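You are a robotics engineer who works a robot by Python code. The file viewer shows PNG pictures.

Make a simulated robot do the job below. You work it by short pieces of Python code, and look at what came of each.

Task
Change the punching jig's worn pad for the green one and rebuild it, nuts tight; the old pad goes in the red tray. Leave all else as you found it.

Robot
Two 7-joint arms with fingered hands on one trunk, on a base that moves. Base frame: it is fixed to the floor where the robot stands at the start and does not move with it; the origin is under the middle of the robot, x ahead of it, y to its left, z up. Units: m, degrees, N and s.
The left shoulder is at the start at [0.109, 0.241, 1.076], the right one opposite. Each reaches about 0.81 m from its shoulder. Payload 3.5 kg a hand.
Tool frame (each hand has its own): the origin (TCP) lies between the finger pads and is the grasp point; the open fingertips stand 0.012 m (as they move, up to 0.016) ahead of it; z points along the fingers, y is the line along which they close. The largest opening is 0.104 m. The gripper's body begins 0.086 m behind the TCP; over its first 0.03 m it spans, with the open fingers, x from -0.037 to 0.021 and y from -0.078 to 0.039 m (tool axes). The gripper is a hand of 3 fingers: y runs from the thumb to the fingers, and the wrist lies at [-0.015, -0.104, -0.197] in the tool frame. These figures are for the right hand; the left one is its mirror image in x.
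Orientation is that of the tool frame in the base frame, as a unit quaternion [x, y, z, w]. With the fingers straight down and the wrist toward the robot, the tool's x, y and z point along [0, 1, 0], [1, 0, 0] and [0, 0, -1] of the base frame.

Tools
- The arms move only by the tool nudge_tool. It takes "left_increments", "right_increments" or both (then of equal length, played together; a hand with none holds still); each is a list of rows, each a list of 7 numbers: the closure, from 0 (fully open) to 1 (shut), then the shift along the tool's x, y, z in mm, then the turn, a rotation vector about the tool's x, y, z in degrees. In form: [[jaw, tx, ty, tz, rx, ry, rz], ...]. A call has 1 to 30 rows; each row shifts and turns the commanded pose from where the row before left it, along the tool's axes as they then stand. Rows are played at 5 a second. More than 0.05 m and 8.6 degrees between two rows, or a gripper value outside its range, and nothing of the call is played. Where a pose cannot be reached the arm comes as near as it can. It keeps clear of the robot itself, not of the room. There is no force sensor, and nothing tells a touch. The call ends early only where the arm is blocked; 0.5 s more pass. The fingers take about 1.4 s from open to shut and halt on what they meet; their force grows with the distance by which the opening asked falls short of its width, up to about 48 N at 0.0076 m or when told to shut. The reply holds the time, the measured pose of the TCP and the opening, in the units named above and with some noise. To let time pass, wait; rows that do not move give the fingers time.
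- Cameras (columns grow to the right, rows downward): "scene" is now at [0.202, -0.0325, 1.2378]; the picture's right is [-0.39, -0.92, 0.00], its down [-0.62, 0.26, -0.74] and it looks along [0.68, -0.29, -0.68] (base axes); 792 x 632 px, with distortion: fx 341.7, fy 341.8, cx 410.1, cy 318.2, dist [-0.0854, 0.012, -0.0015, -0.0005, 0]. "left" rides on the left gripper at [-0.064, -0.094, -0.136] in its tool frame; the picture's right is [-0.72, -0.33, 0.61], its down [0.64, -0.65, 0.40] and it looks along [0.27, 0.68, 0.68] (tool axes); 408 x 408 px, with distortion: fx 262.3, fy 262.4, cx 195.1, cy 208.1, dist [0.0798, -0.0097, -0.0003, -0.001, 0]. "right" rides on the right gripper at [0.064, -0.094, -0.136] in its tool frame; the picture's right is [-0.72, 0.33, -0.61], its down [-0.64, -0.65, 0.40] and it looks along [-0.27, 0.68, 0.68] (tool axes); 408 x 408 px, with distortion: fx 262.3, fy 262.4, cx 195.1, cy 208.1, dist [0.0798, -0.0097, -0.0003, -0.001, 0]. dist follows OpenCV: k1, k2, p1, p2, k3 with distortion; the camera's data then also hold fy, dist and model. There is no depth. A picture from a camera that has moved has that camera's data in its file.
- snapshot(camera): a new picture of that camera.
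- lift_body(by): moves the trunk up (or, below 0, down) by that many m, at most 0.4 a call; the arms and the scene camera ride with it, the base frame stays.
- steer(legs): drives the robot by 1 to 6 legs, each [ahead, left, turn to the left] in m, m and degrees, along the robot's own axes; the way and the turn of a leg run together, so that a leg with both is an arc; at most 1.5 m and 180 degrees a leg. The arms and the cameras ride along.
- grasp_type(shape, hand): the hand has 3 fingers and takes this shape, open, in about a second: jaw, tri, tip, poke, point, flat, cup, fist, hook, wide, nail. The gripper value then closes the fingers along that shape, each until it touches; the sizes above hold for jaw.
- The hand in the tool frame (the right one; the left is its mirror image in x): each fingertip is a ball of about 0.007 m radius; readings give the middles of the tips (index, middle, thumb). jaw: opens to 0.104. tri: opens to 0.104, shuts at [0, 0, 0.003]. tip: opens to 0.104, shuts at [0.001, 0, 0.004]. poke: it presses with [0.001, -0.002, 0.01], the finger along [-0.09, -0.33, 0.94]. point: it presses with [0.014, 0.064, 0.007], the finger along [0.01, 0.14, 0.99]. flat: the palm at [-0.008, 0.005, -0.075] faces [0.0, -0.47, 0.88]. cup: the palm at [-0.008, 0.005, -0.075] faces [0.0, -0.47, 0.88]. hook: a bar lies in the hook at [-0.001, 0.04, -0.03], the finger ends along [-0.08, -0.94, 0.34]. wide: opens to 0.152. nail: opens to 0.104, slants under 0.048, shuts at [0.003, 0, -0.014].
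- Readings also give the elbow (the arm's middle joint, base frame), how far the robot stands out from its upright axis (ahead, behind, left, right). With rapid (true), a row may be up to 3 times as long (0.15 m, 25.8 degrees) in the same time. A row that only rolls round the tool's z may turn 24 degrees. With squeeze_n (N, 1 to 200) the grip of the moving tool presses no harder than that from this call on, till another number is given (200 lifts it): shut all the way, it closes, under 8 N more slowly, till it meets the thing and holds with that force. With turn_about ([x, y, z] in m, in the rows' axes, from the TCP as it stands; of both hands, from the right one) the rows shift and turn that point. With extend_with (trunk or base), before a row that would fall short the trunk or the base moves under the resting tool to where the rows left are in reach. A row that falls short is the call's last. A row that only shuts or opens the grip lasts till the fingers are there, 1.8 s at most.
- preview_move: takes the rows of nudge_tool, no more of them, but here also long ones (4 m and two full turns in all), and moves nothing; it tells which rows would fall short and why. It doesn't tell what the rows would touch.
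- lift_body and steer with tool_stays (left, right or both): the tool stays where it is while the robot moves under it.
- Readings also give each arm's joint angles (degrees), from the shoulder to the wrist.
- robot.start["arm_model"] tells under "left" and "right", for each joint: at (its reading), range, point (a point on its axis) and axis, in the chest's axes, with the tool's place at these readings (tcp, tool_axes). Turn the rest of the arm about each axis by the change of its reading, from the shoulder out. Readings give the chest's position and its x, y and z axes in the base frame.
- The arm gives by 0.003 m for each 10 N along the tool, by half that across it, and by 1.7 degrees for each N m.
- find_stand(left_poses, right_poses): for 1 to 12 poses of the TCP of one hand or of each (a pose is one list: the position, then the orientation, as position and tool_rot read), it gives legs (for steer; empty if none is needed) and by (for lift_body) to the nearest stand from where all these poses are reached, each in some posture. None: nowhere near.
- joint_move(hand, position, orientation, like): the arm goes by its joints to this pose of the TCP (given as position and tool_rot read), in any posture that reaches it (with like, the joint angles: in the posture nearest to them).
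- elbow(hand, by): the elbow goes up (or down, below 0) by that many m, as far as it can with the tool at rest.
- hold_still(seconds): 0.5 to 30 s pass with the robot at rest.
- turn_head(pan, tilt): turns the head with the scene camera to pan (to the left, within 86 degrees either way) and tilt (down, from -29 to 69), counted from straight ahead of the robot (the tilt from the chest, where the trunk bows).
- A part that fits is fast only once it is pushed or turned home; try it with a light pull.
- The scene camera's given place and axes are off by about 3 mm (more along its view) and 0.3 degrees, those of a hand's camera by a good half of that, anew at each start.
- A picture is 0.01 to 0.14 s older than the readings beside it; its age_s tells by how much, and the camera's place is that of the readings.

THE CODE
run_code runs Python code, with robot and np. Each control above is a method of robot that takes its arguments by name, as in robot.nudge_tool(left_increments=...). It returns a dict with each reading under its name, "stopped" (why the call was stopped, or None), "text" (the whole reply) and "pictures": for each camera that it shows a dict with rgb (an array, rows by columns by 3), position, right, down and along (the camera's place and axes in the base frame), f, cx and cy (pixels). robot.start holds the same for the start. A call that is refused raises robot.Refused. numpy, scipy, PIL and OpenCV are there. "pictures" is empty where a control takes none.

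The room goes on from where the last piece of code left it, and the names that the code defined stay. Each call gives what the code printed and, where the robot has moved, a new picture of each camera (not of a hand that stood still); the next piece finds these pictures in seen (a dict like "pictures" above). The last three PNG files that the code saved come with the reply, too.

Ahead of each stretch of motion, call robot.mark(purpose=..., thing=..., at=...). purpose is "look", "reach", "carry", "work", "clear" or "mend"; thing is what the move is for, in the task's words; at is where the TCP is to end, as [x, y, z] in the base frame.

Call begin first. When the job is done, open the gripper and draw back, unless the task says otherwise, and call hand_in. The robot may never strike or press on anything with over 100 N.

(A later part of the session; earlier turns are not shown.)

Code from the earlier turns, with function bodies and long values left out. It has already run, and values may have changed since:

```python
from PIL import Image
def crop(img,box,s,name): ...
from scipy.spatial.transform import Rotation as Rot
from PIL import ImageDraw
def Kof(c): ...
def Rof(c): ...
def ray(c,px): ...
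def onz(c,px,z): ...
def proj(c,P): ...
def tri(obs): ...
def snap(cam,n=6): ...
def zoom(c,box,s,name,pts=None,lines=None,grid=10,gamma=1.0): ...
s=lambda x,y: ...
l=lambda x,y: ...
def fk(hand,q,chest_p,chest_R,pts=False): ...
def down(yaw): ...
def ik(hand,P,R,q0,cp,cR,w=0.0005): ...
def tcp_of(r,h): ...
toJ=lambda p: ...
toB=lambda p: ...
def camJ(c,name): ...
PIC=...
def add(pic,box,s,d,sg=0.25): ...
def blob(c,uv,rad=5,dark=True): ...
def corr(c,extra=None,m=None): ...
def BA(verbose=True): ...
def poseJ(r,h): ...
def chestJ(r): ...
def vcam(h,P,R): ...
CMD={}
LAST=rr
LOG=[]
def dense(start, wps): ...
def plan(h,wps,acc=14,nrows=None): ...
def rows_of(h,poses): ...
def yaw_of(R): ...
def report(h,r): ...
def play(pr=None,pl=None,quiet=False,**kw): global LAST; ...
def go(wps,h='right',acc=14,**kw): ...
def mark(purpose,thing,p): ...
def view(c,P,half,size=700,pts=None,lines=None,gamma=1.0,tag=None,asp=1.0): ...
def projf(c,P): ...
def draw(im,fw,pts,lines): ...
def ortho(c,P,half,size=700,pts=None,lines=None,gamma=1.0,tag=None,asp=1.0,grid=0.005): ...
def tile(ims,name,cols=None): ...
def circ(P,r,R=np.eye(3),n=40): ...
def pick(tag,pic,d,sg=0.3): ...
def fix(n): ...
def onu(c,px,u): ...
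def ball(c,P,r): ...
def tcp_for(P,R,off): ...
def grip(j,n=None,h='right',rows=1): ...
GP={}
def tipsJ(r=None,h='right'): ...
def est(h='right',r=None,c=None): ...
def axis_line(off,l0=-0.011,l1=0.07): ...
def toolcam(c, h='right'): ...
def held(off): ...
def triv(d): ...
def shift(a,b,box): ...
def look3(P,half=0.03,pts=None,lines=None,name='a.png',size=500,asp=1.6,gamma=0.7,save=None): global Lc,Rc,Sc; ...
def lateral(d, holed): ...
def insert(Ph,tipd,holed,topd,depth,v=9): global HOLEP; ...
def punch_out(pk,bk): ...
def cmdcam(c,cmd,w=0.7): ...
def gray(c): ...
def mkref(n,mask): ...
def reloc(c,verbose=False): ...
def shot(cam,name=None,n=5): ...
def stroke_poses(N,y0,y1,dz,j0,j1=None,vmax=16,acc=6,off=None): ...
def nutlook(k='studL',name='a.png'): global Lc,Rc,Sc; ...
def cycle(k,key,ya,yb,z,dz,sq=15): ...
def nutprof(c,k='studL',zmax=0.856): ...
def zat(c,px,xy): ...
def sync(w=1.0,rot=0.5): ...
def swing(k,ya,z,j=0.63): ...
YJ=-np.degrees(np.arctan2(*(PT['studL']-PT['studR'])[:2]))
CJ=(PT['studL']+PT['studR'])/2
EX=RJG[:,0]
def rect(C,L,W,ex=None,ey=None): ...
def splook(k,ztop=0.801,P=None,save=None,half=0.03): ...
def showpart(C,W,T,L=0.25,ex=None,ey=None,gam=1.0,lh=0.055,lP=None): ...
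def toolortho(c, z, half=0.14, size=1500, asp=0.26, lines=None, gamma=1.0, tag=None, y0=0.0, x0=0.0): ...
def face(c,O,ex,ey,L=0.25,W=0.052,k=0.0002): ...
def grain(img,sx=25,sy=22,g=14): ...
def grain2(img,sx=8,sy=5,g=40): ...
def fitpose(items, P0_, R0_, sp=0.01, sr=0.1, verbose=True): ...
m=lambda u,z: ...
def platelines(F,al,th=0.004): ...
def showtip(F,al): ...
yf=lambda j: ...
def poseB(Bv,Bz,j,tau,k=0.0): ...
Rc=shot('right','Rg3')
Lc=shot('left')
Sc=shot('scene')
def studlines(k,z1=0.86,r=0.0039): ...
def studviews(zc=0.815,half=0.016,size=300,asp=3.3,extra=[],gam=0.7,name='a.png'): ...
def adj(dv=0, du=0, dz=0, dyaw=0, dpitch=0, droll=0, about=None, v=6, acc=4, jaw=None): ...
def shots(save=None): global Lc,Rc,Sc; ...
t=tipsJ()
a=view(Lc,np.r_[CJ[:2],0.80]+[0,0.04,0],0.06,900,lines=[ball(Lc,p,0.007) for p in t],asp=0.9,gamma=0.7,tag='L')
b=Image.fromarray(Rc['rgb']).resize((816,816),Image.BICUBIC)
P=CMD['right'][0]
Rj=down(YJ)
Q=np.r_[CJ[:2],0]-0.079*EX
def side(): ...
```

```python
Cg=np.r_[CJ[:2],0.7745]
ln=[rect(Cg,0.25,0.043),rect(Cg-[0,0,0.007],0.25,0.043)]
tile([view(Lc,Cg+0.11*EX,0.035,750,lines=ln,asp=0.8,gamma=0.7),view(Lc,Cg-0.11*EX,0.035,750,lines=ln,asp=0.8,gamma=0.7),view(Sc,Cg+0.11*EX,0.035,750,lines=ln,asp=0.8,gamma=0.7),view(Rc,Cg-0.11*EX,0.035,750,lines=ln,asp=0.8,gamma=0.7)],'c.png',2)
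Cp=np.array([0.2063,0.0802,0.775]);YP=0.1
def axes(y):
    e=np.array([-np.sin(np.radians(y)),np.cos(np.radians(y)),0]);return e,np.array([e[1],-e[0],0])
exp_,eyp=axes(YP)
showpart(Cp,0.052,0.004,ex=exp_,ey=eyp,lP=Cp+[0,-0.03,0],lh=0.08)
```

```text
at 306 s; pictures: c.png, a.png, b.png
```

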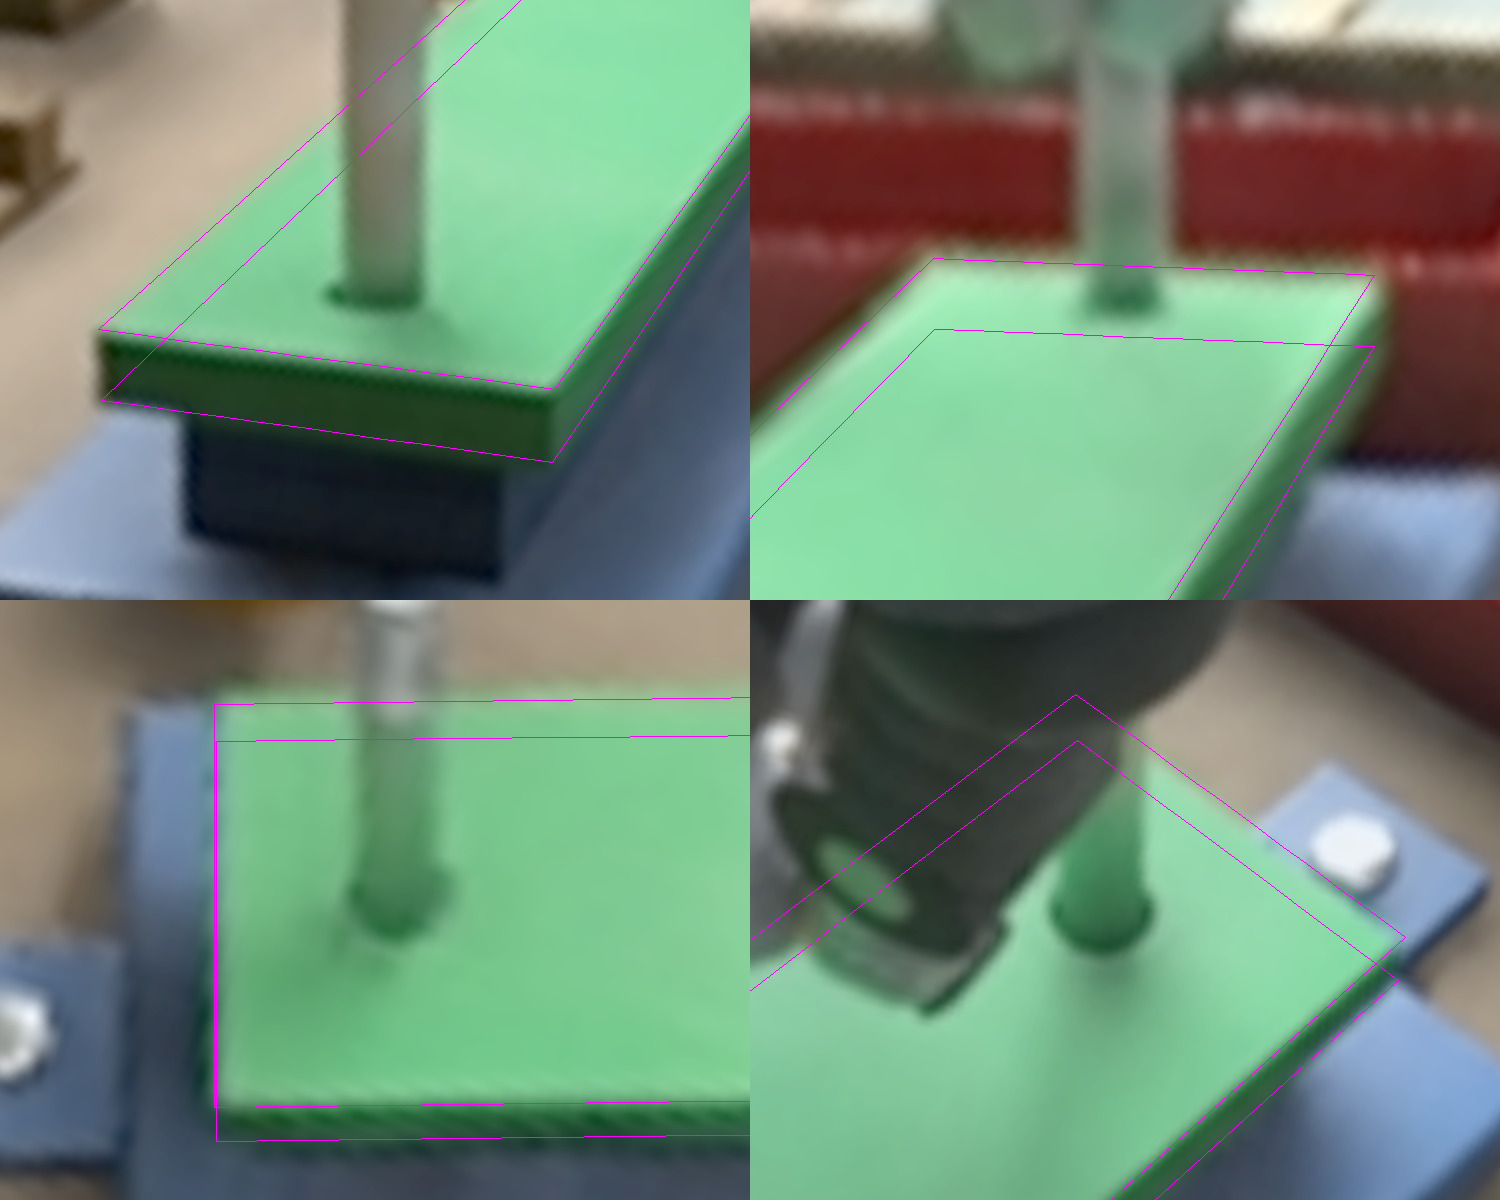

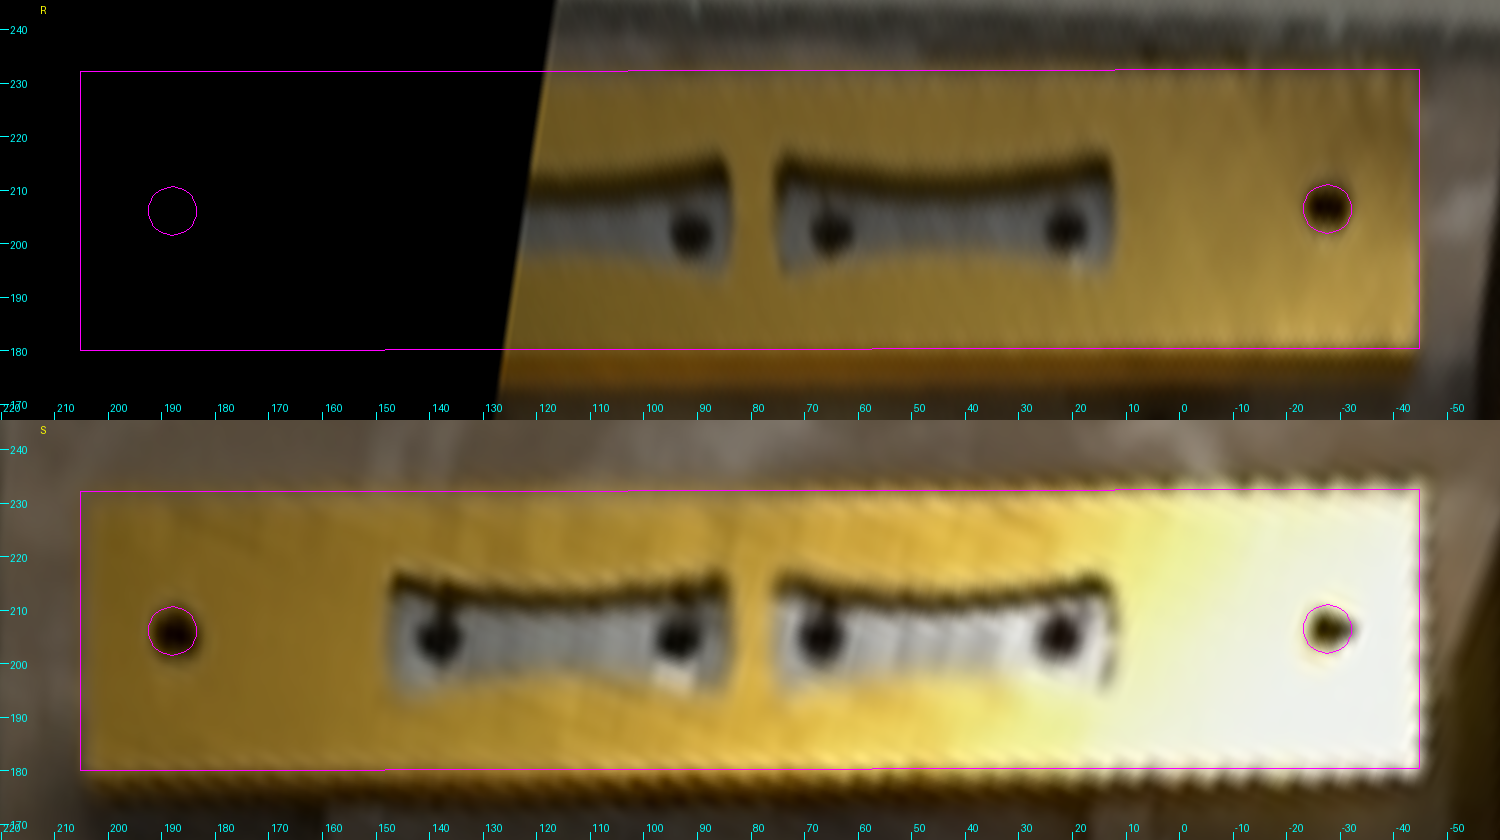

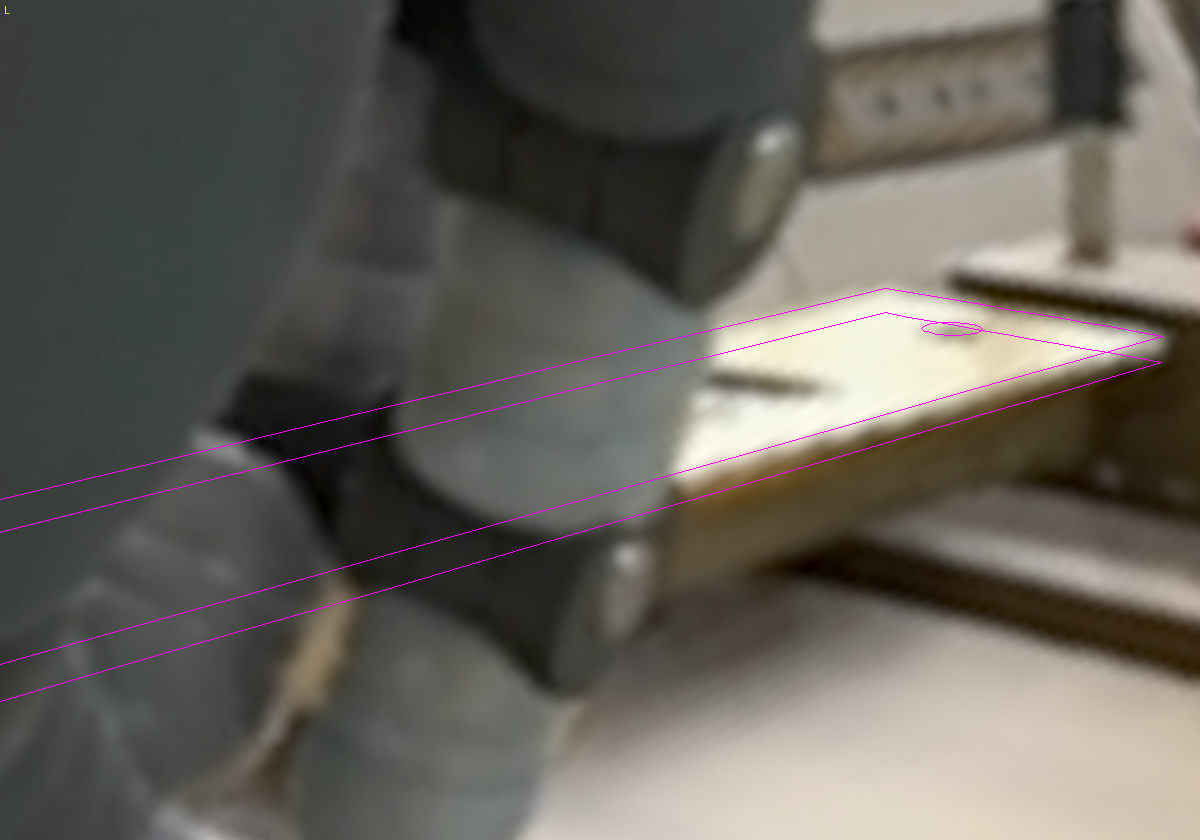

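```python
P=CMD['right'][0];Rp=down(YP)
Gp=tcp_for([0.2063,0.0802,0.7702],Rp,np.array([-0.0018,-0.0006,0.0037]))
mark('reach','yellow plate',Gp)
go([dict(p=P+[0.03,0.03,0.012],jaw=0.85,v=35,r=0.02),dict(p=Gp+[-0.01,-0.008,0.04],R=Rp,jaw=0.36,v=40,r=0.015),dict(p=Gp+[0,0,0.018],v=14,r=0.003),dict(p=Gp+[0,0,0.013],v=8)],acc=10)
shots('Rpl10')
showpart(Cp,0.052,0.004,ex=exp_,ey=eyp,lP=Cp+[0,-0.03,0],lh=0.08)
```

```text
right t 309.2 cmd [206.9  82.  786.9] yaw 0.1 err [-0.1 -1.  -0.4] [-0.02  0.16  0.22] open 0.0642 q [107.1, 15.5, -113.2, 77.5, 58.8, -55.2, 78.8] stopped None
read [-0.1 -1.  -0.4] fk [-1.4 -0.5 -0.2] cam [-0.1 -0.9  1. ] [0.01 0.19 0.15]
[[0.0064, 0.0406, 0.0038], [-0.0109, 0.0399, 0.0042], [-0.0006, -0.041, 0.0028]]
at 309 s; pictures: scene, right, a.png, b.png
```

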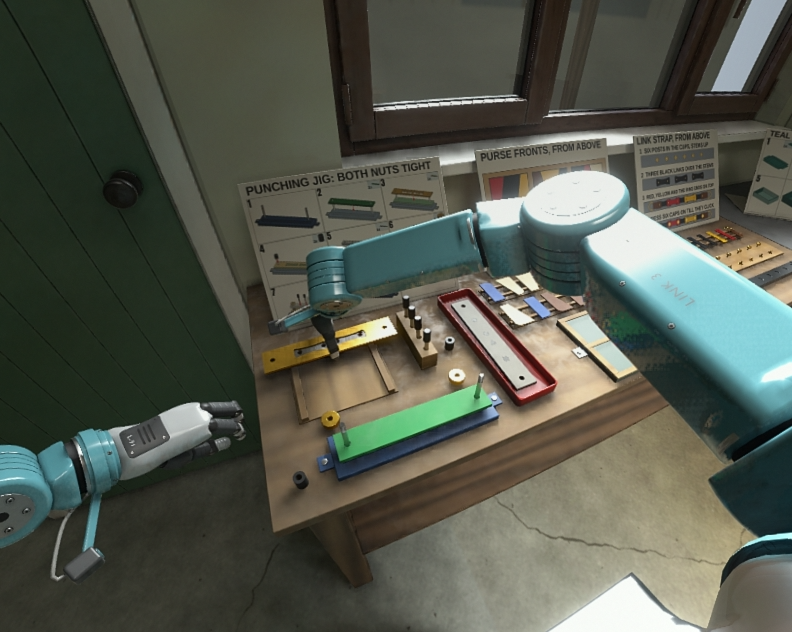

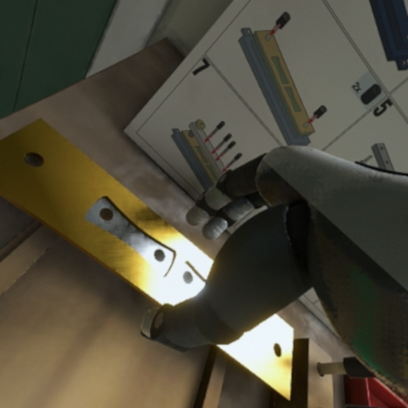

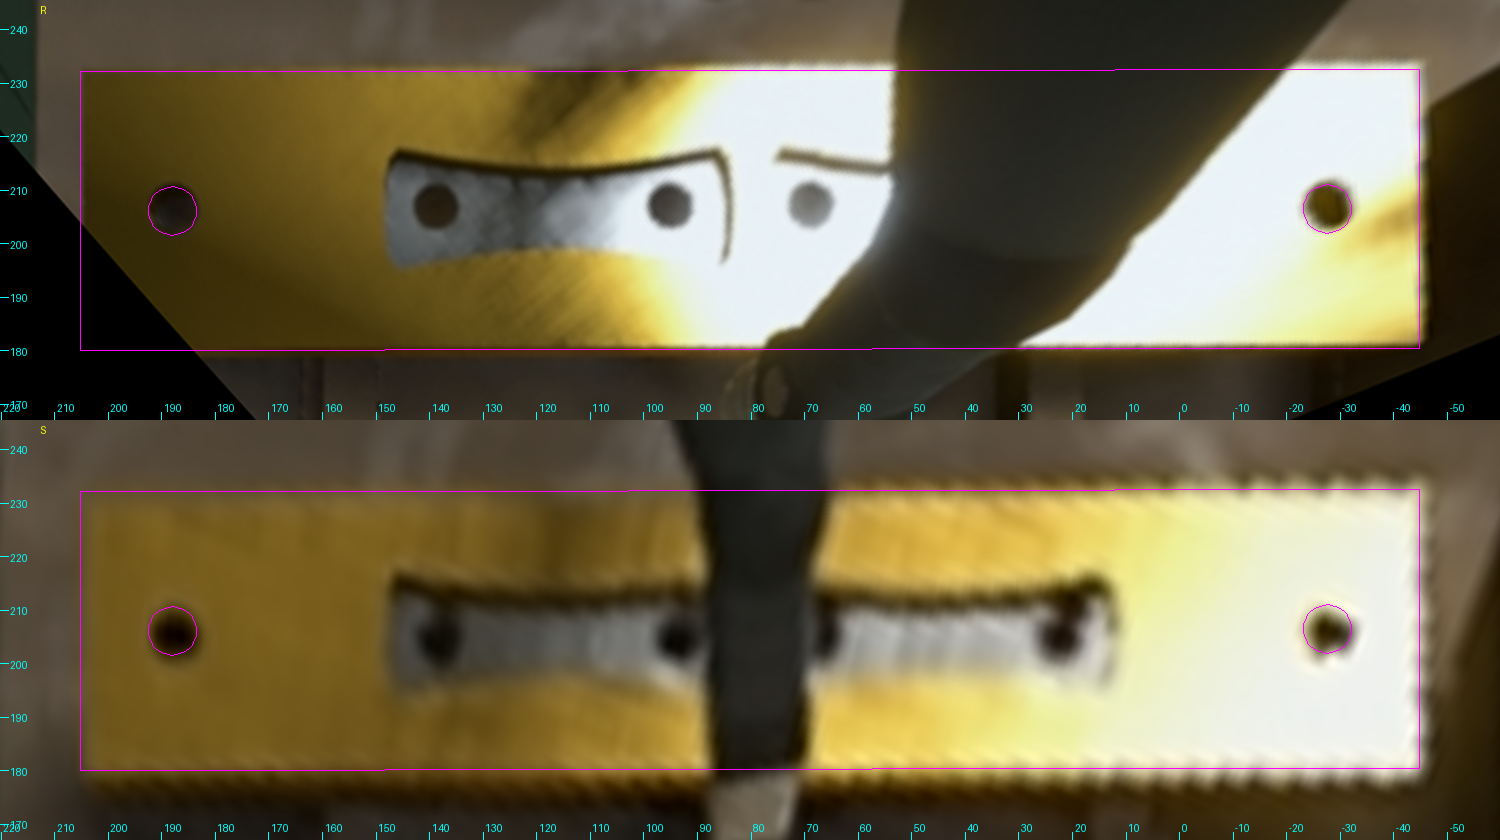

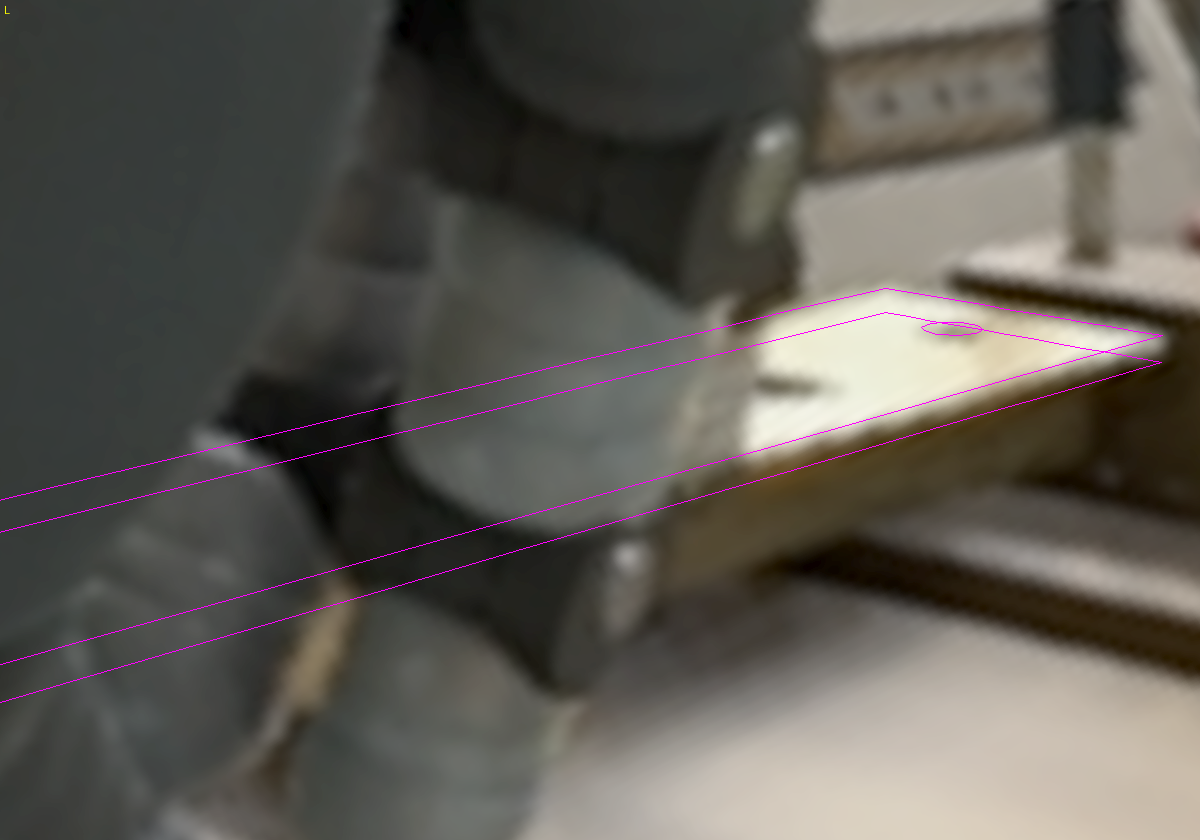

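```python
def holes_tool(c,pl,pr,L=0.2156):
    t=toolcam(c);o,a=ray(t,pl);_,b=ray(t,pr)
    k=L/np.linalg.norm(a/a[2]-b/b[2]);A=o+a/a[2]*k;B=o+b/b[2]*k
    return ((A+B)/2*1e3).round(1),np.degrees(np.arctan2(-(A-B)[1],(A-B)[0])).round(2)
def crop(c,uv,r=14,s=20,g=0.6):
    u,v=int(round(uv[0])),int(round(uv[1]));im=c['rgb'][v-r:v+r+1,u-r:u+r+1].astype(float);im=(im-im.min())/(im.max()-im.min());im=Image.fromarray((255*im**g).astype(np.uint8)).resize(((2*r+1)*s,)*2,Image.BICUBIC)
    d=ImageDraw.Draw(im);x=(uv[0]-u+r+.5)*s;y=(uv[1]-v+r+.5)*s;d.line([x-250,y,x+250,y],fill='magenta');d.line([x,y-250,x,y+250],fill='magenta');return im
a=blob(PIC['Rpl10'],(33,160),10);b=blob(PIC['Rpl10'],(277,350),6)
g1=blob(PIC['Rg0'],(36,144),11);g2=blob(PIC['Rg0'],(291,349),7)
print(a,b,holes_tool(PIC['Rpl10'],a,b));print(g1,g2,holes_tool(PIC['Rg0'],g1,g2))
tile([crop(PIC['Rpl10'],a),crop(PIC['Rpl10'],b),crop(PIC['Rg0'],g1),crop(PIC['Rg0'],g2)],'a.png',2)
```

```text
[ 34.5022 158.3476] [277.1991 349.7316] (array([-1.8,  0.3, 12. ]), np.float64(-0.17))
[ 35.5259 144.0918] [290.6024 348.5313] (array([-0.3, -0.4, -1.2]), np.float64(0.03))
at 309 s; pictures: a.png
```

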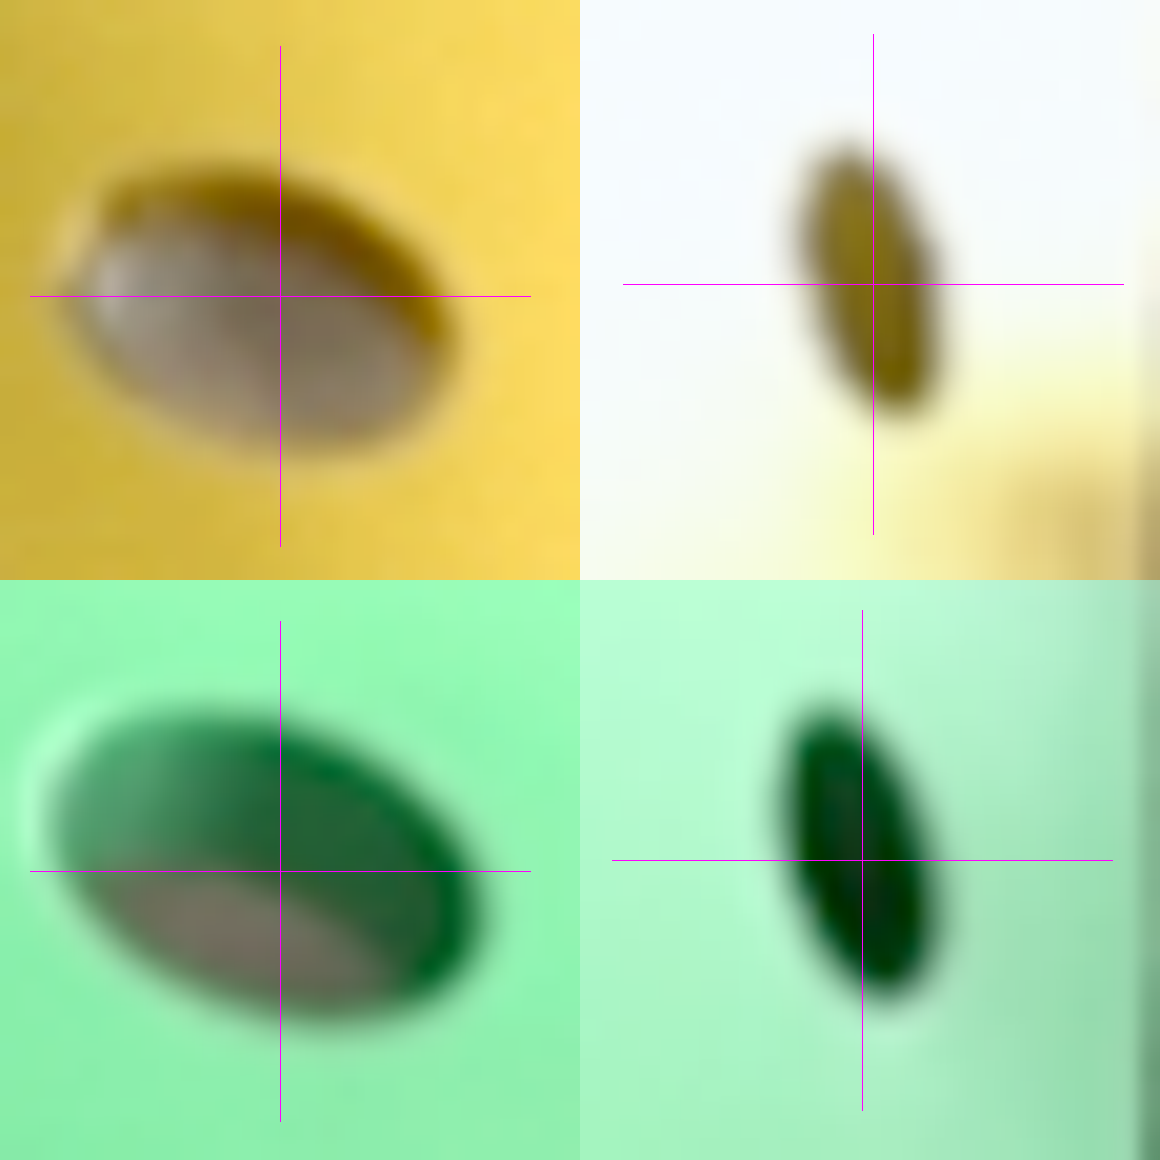

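```python
print(holes_tool(PIC['Rpl10'],a+[-.95,.8],b+[0,-.15]),holes_tool(PIC['Rg0'],g1+[-.7,-.2],g2+[0,-.25]))
P=CMD['right'][0]
go([dict(p=P+[0.0003,0,-0.0137],jaw=0.39,v=7)],acc=5)
shots('Rpl11')
a=blob(PIC['Rpl11'],(33,145),11);b=blob(PIC['Rpl11'],(290,349),7)
print(a,b,holes_tool(PIC['Rpl11'],a,b))
tile([crop(PIC['Rpl11'],a),crop(PIC['Rpl11'],b)],'c.png',2)
t=tipsJ()
tile([view(c,Cp,0.05,750,lines=[rect(Cp,0.25,0.052,exp_,eyp),rect(Cp-[0,0,0.004],0.25,0.052,exp_,eyp)]+[ball(c,p,0.007) for p in t],asp=0.9,gamma=0.7) for c in (Rc,Lc)],'a.png')
```

```text
(array([-1.8, -0. , 12.1]), np.float64(0.06)) (array([-0.1, -0.5, -1.4]), np.float64(0.12))
right t 310.2 cmd [207.2  82.  773.2] yaw 0.1 err [-0.7 -0.5  0.4] [-0.11  0.23  0.14] open 0.0639 q [105.5, 15.1, -113.4, 76.5, 57.4, -54.4, 79.4] stopped None
read [-0.7 -0.5  0.4] fk [-1.5 -0.3  0.6] cam [-0.4  0.7  1.3] [-0.01  0.16  0.08]
[[0.0068, 0.0386, 0.0044], [-0.0109, 0.0399, 0.0042], [-0.0008, -0.0397, 0.0031]]
[ 39.3509 145.7691] [291.8841 349.6375] (array([-1.9, -0. , -1.1]), np.float64(-0.15))
at 310 s; pictures: scene, right, c.png, a.png
```

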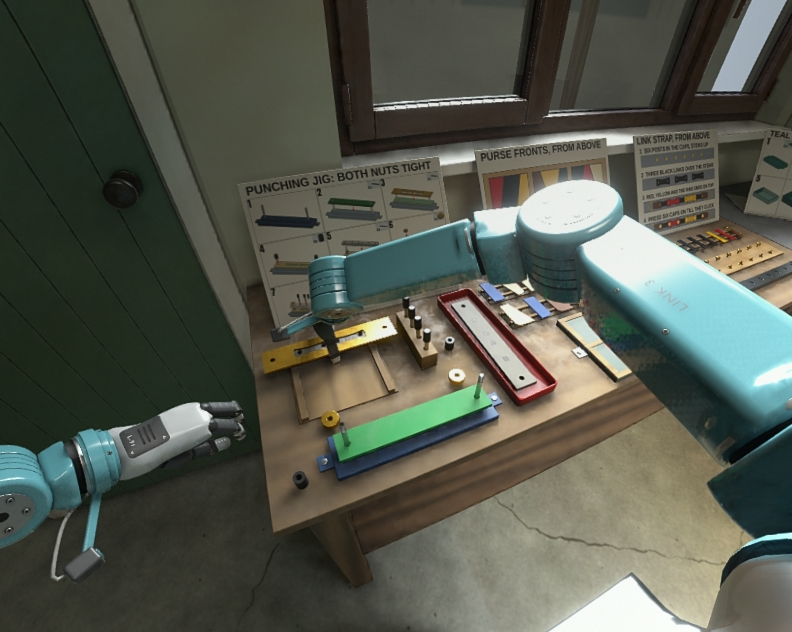

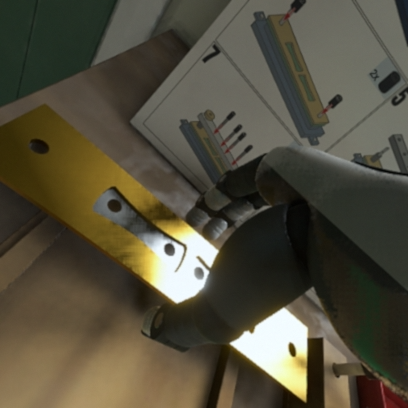

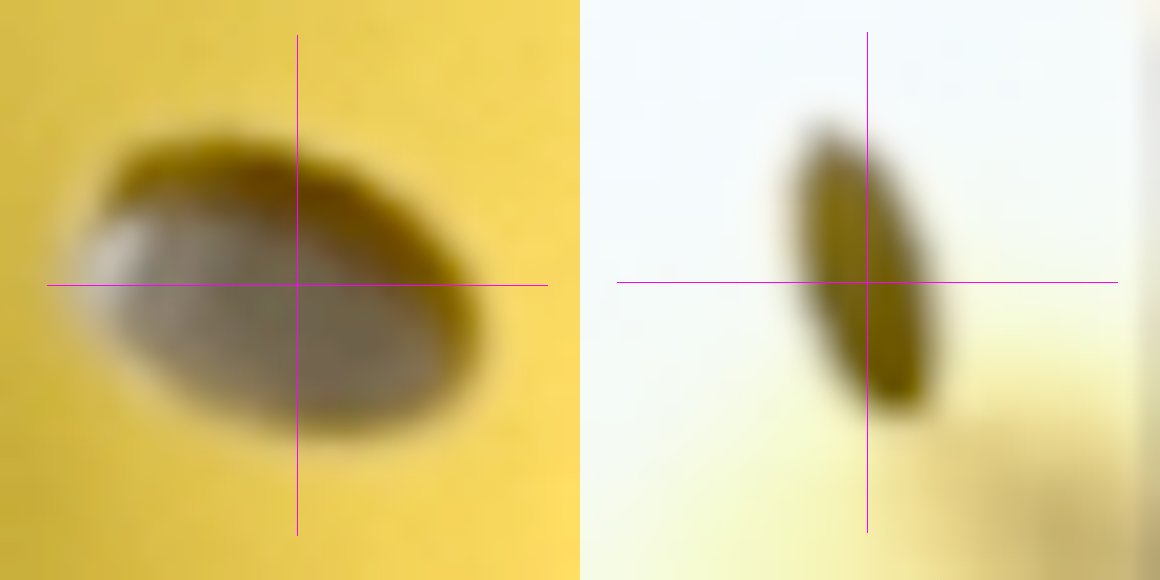

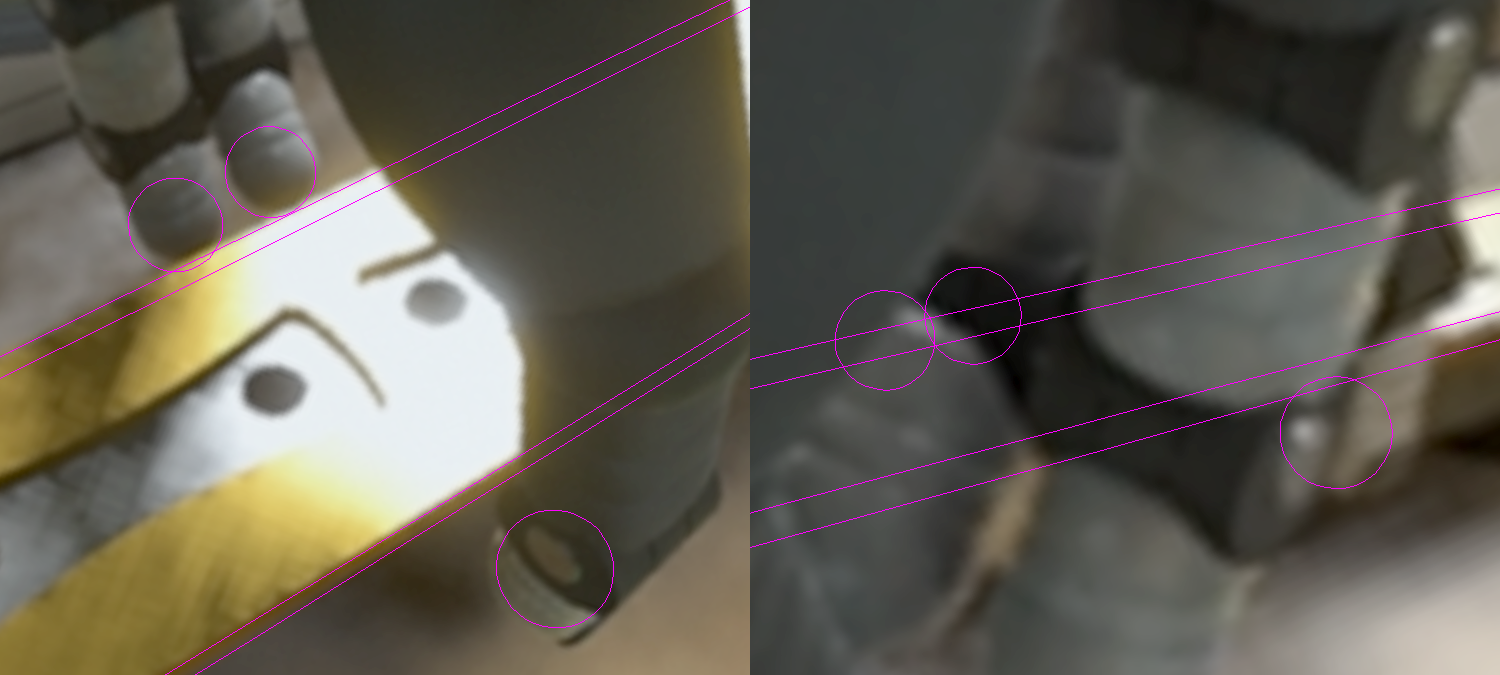

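```python
grip(1.0,36,rows=4)
GP['plate2']=list(CMD['right'])
c=shot('right','Rpl12');est(c=c['raw'])
a=blob(c,(39,146),11);b=blob(c,(292,349),7);print(a,b,holes_tool(PIC['Rpl12'],a,b))
if LAST['right_opening']>0.04:
    offP=np.array([-0.0018,-0.0003,-0.0013])
    mark('carry','yellow plate',tcp_for(np.r_[CJ[:2],0.7785],down(YJ),offP))
    go([dict(p=CMD['right'][0]+[0,0,0.012],v=5)],acc=3)
    shots('Rpl13')
    a=blob(Rc,(39,146),11);b=blob(Rc,(292,349),7);print(a,b,holes_tool(PIC['Rpl13'],a,b))
    showpart(Cp+[0,0,0.012],0.052,0.004,ex=exp_,ey=eyp,lP=Cp+[0,-0.03,0],lh=0.08)
```

```text
right t 312.0 cmd [207.2  82.  773.2] yaw 0.1 err [ 0.6 -0.6  4.3] [0.06 0.25 0.14] open 0.0254 q [105.7, 15.0, -113.2, 76.3, 57.9, -54.5, 79.0] stopped None
tips [[0.0048, 0.0173, 0.002], [-0.0105, 0.0189, 0.002], [0.0, -0.0158, 0.0007]]
read [ 0.6 -0.6  4.3] fk [-1.   0.8  3.3] cam [1.3 1.  4.4] [0.07 0.26 0.07]
[ 37.3437 135.5701] [287.2122 361.2426] (array([ 2.8, -3.3, -1.7]), np.float64(-3.97))
at 312 s; pictures: scene, right
```

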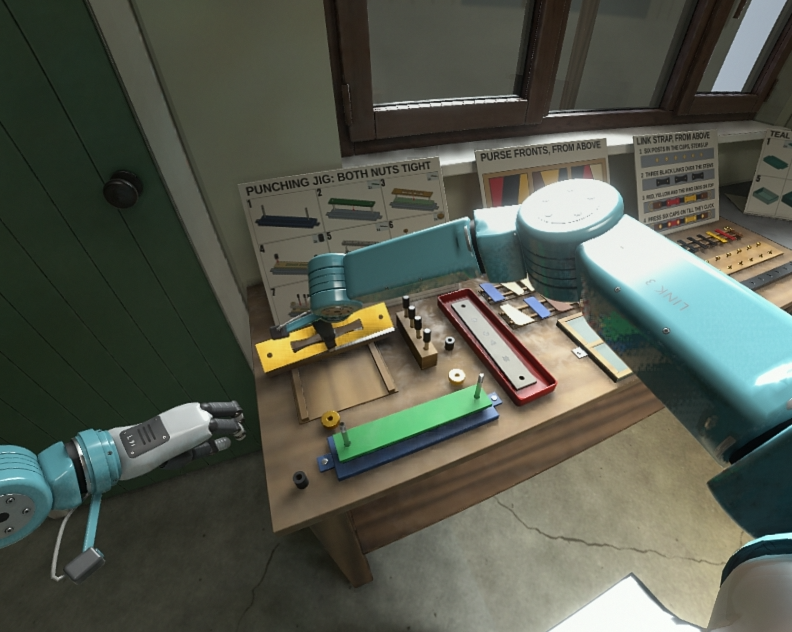

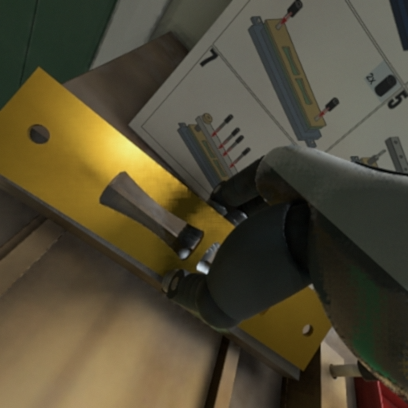

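```python
shots('Rpl13')
t=[p+[0,0,0.004] for p in tipsJ()];print(np.round(t,4))
tile([view(c,Cp+[0,0,0.01],0.14,1500,asp=a_,gamma=0.7,tag=g) for c,g,a_ in ((Sc,'S',0.45),)],'a.png',1)
im=Image.fromarray((255*(Rc['rgb']/255.)**0.7).astype(np.uint8)).resize((1224,1224),Image.BICUBIC);im.save('b.png')
view(Lc,Cp+[0,-0.03,0.01],0.08,1200,asp=0.7,gamma=0.7,tag='L',lines=[ball(Lc,p,0.007) for p in t]).save('c.png')
```

```text
read [ 0.6 -0.6  4.3] fk [-1.   0.8  3.3] cam [1.3 1.  4.4] [0.07 0.26 0.07]
[[0.0048, 0.0173, 0.002], [-0.0105, 0.0189, 0.002], [0.0, -0.0158, 0.0007]]
[[0.2245 0.0868 0.7752]
 [0.2261 0.0715 0.7752]
 [0.1914 0.082  0.7765]]
at 312 s; pictures: a.png, b.png, c.png
```

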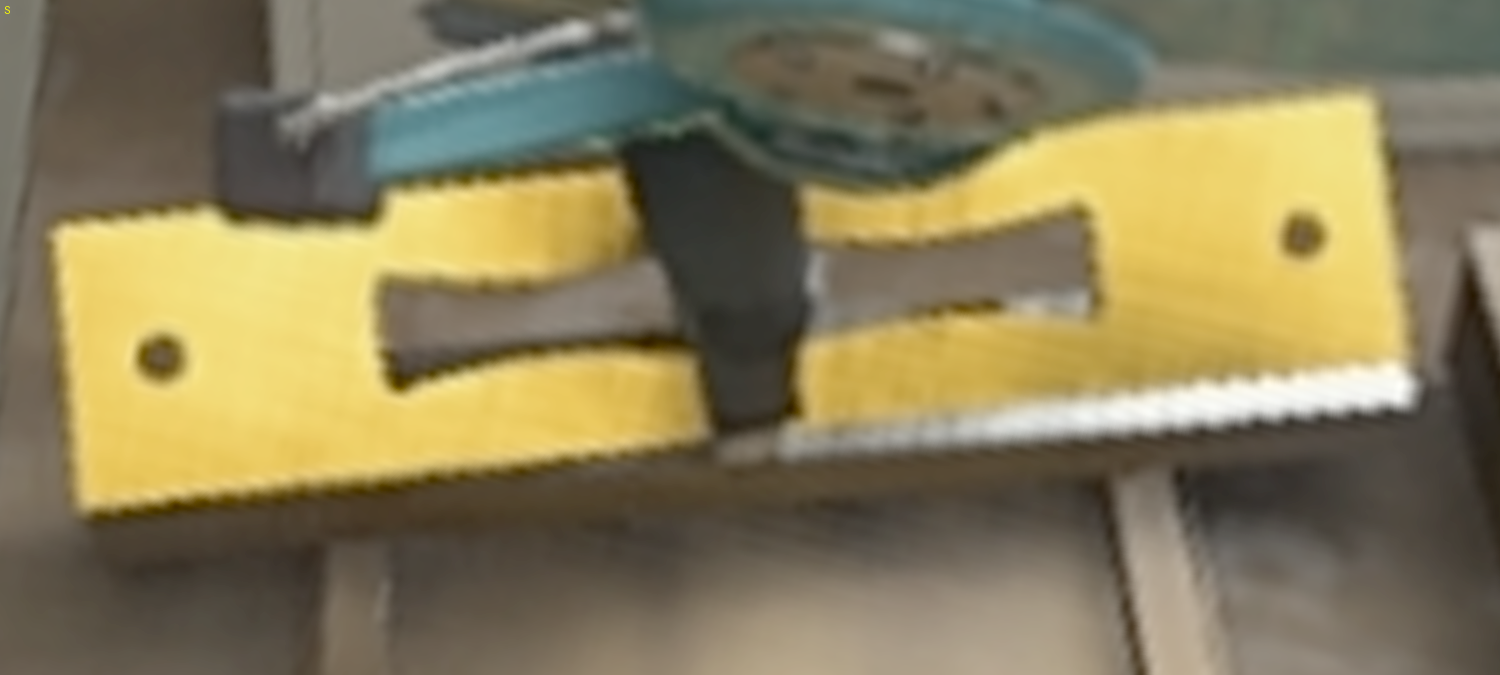

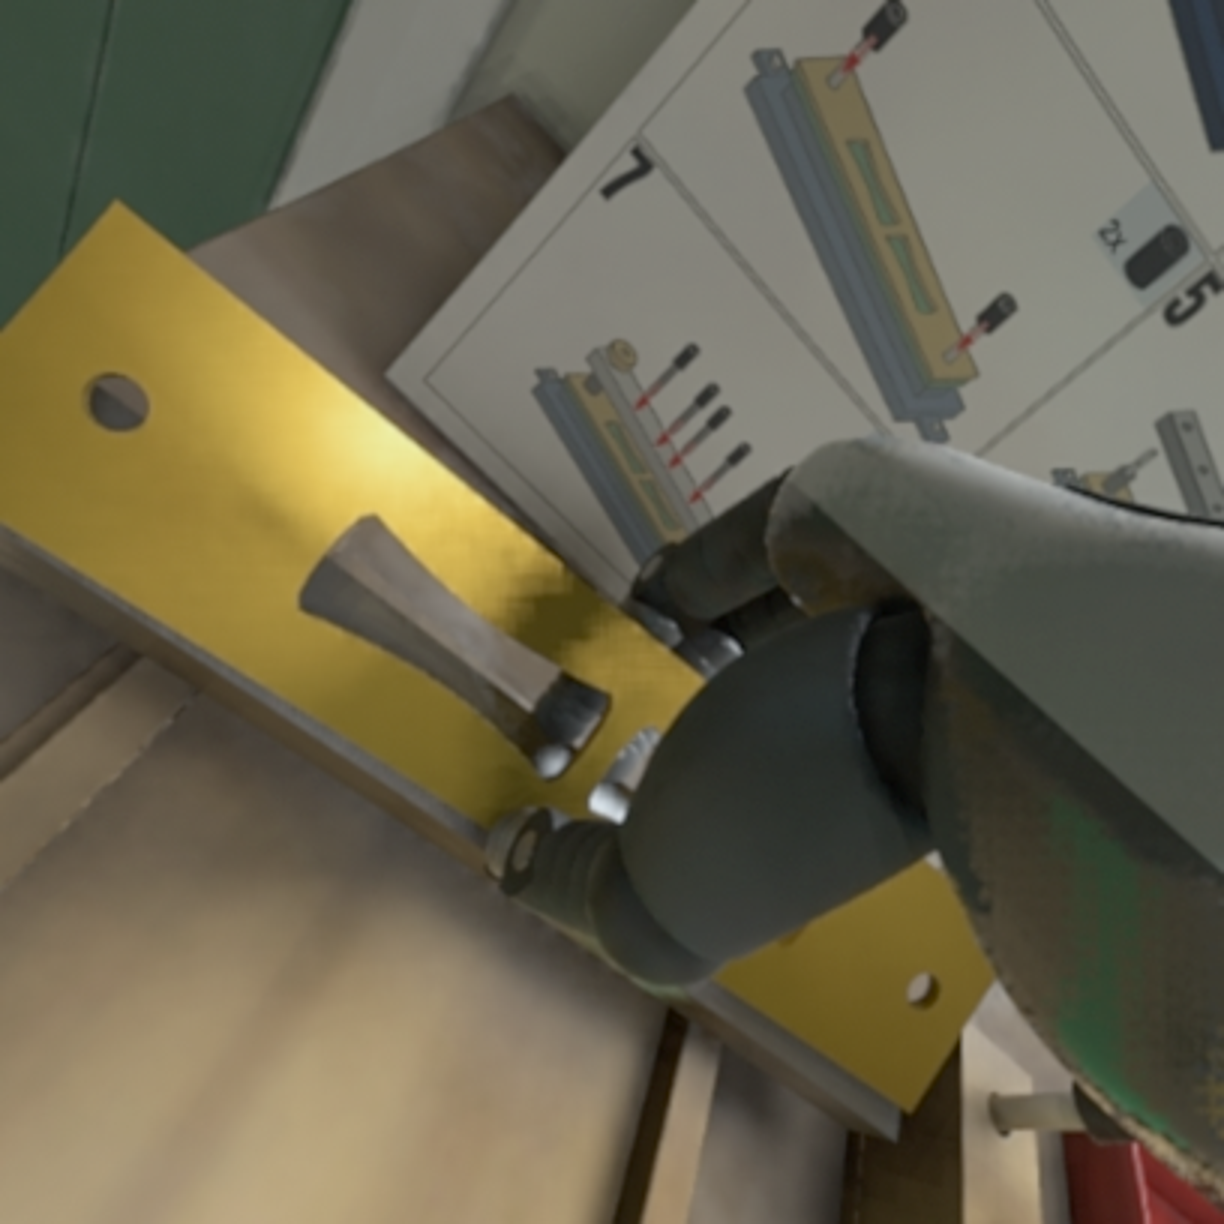

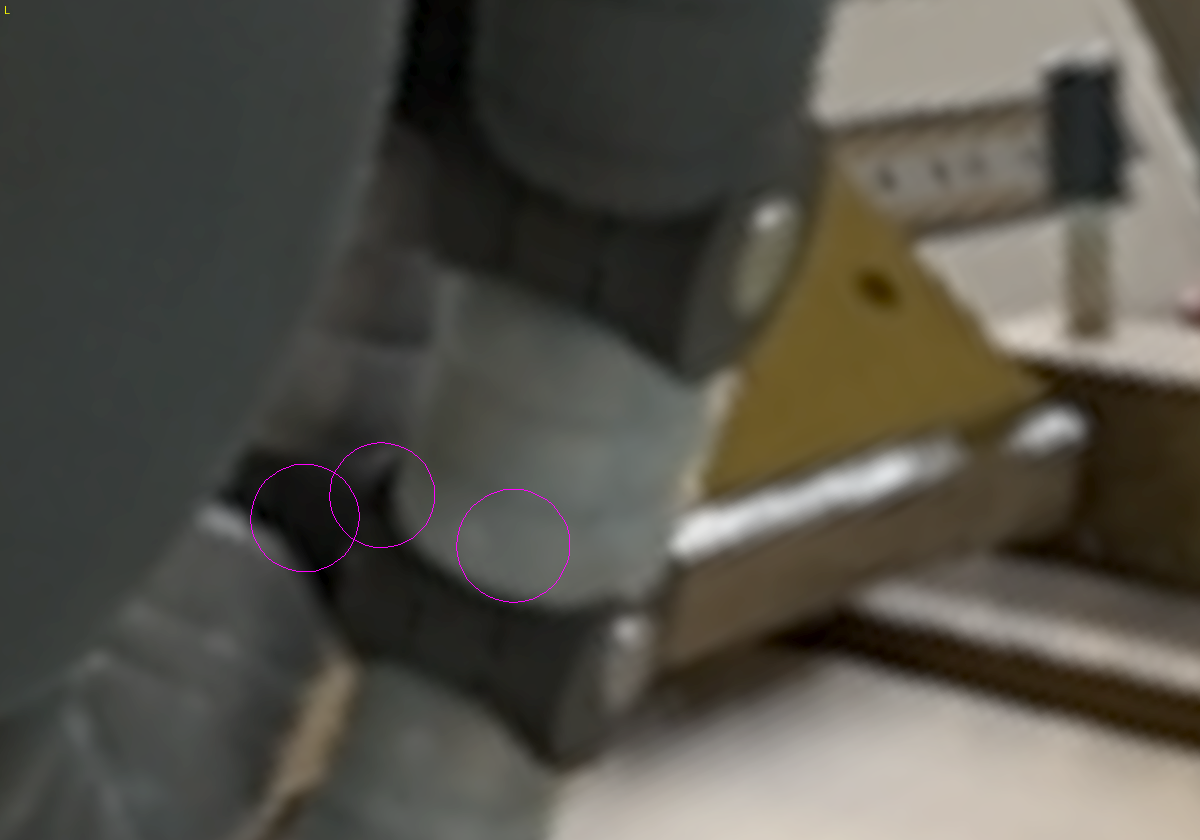

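```python
px=lambda x,y:(x/3-1/3,y/3-1/3)
Rc2=dict(Rc);Rc2['position']=Rc['position']+np.array([0.0003,0.0003,0.004])
W2=0.026
items=[((0,0.1078,0),Rc2,px(118,402),0.5),((0,-0.1078,0),Rc2,px(923,990),0.5),((W2,0.125,0),Rc2,px(118,198),0.7),((-W2,-0.125,0),Rc2,px(912,1110),0.7),
((W2,0.125,0),'S',(54,228),0.5),((-W2,0.125,0),'S',(80,516),0.5),((W2,-0.125,0),'S',(1372,93),0.5),((-W2,-0.125,0),'S',(1410,362),0.5),((0,0.1078,0),'S',(161,357),0.3),((0,-0.1078,0),'S',(1302,237),0.3),((0,-0.1078,0),'L',(877,288),0.5),((-W2,-0.125,0),'L',(1047,386),0.7)]
Pp,Rpp=fitpose(items,np.array([0.217,0.08,0.79]),Rot.from_rotvec([0,-35,0],degrees=True).as_matrix(),sr=0.5)
for s in(1,0,-1): print('near low edge',(Pp+Rpp@[-W2,s*0.125,-0.004])*1e3,'far low edge',(Pp+Rpp@[W2,s*0.125,-0.004])*1e3)
Cb=np.array([0.2093,0.0805,0.771]);exb,eyb=axes(-0.2)
ln=[rect(Cb,0.25,0.032,exb,eyb),rect(Cb-[0,0,0.0155],0.25,0.032,exb,eyb)]
tile([view(Sc,Cp+[0,0,0.01],0.14,1500,asp=0.4,gamma=0.7,lines=ln),view(Lc,Cp+[0,-0.08,0.0],0.05,1500,asp=0.4,gamma=0.7,lines=ln)],'a.png',1)
tile([Image.fromarray((255*(PIC[n]['rgb']/255.)**0.7).astype(np.uint8)).resize((816,816),Image.BICUBIC) for n in('Rpl0','Rpl2')],'b.png')
for i,(h,cm,r) in enumerate(LOG):
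    if h=='right' and 215<r['time']<262: print(i,round(r['time'],1),(cm[0]*1e3).round(1),round(float(cm[2]),2),r['right_opening'],((poseJ(r,'right')[0]-cm[0])*1e3).round(1),r['right_fingertips'])
```

```text
centre [212.4  81.3 792.2] turn about v,u,z [ 0.26 -3.69  4.51] sd [0.39 0.43 0.51] [0.39 1.68 0.35] res [-0.3  1.8 -1.   1.  -0.4  0.9 -1.7  1.2 -1.1 -1.7 -1.2 -3.1 -0.5 -1.3 -0.4 -1.5 -1.2 -2.6 -0.4 -2.7 -1.4  0.3 -0.4  0.5]
near low edge [184.7888 204.5551 773.0631] far low edge [225.2506 207.6846 805.5753]
near low edge [194.6337  79.9436 772.8056] far low edge [235.0955  83.0731 805.3179]
near low edge [204.4786 -44.6678 772.5481] far low edge [244.9404 -41.5383 805.0604]
Traceback (most recent call last):
  File "code96", line 13, in <module>
    if h=='right' and 215<r['time']<262: print(i,round(r['time'],1),(cm[0]*1e3).round(1),round(float(cm[2]),2),r['right_opening'],((poseJ(r,'right')[0]-cm[0])*1e3).round(1),r['right_fingertips'])
                          ~^^^^^^^^
KeyError: 'time'
at 312 s; pictures: a.png, b.png
```

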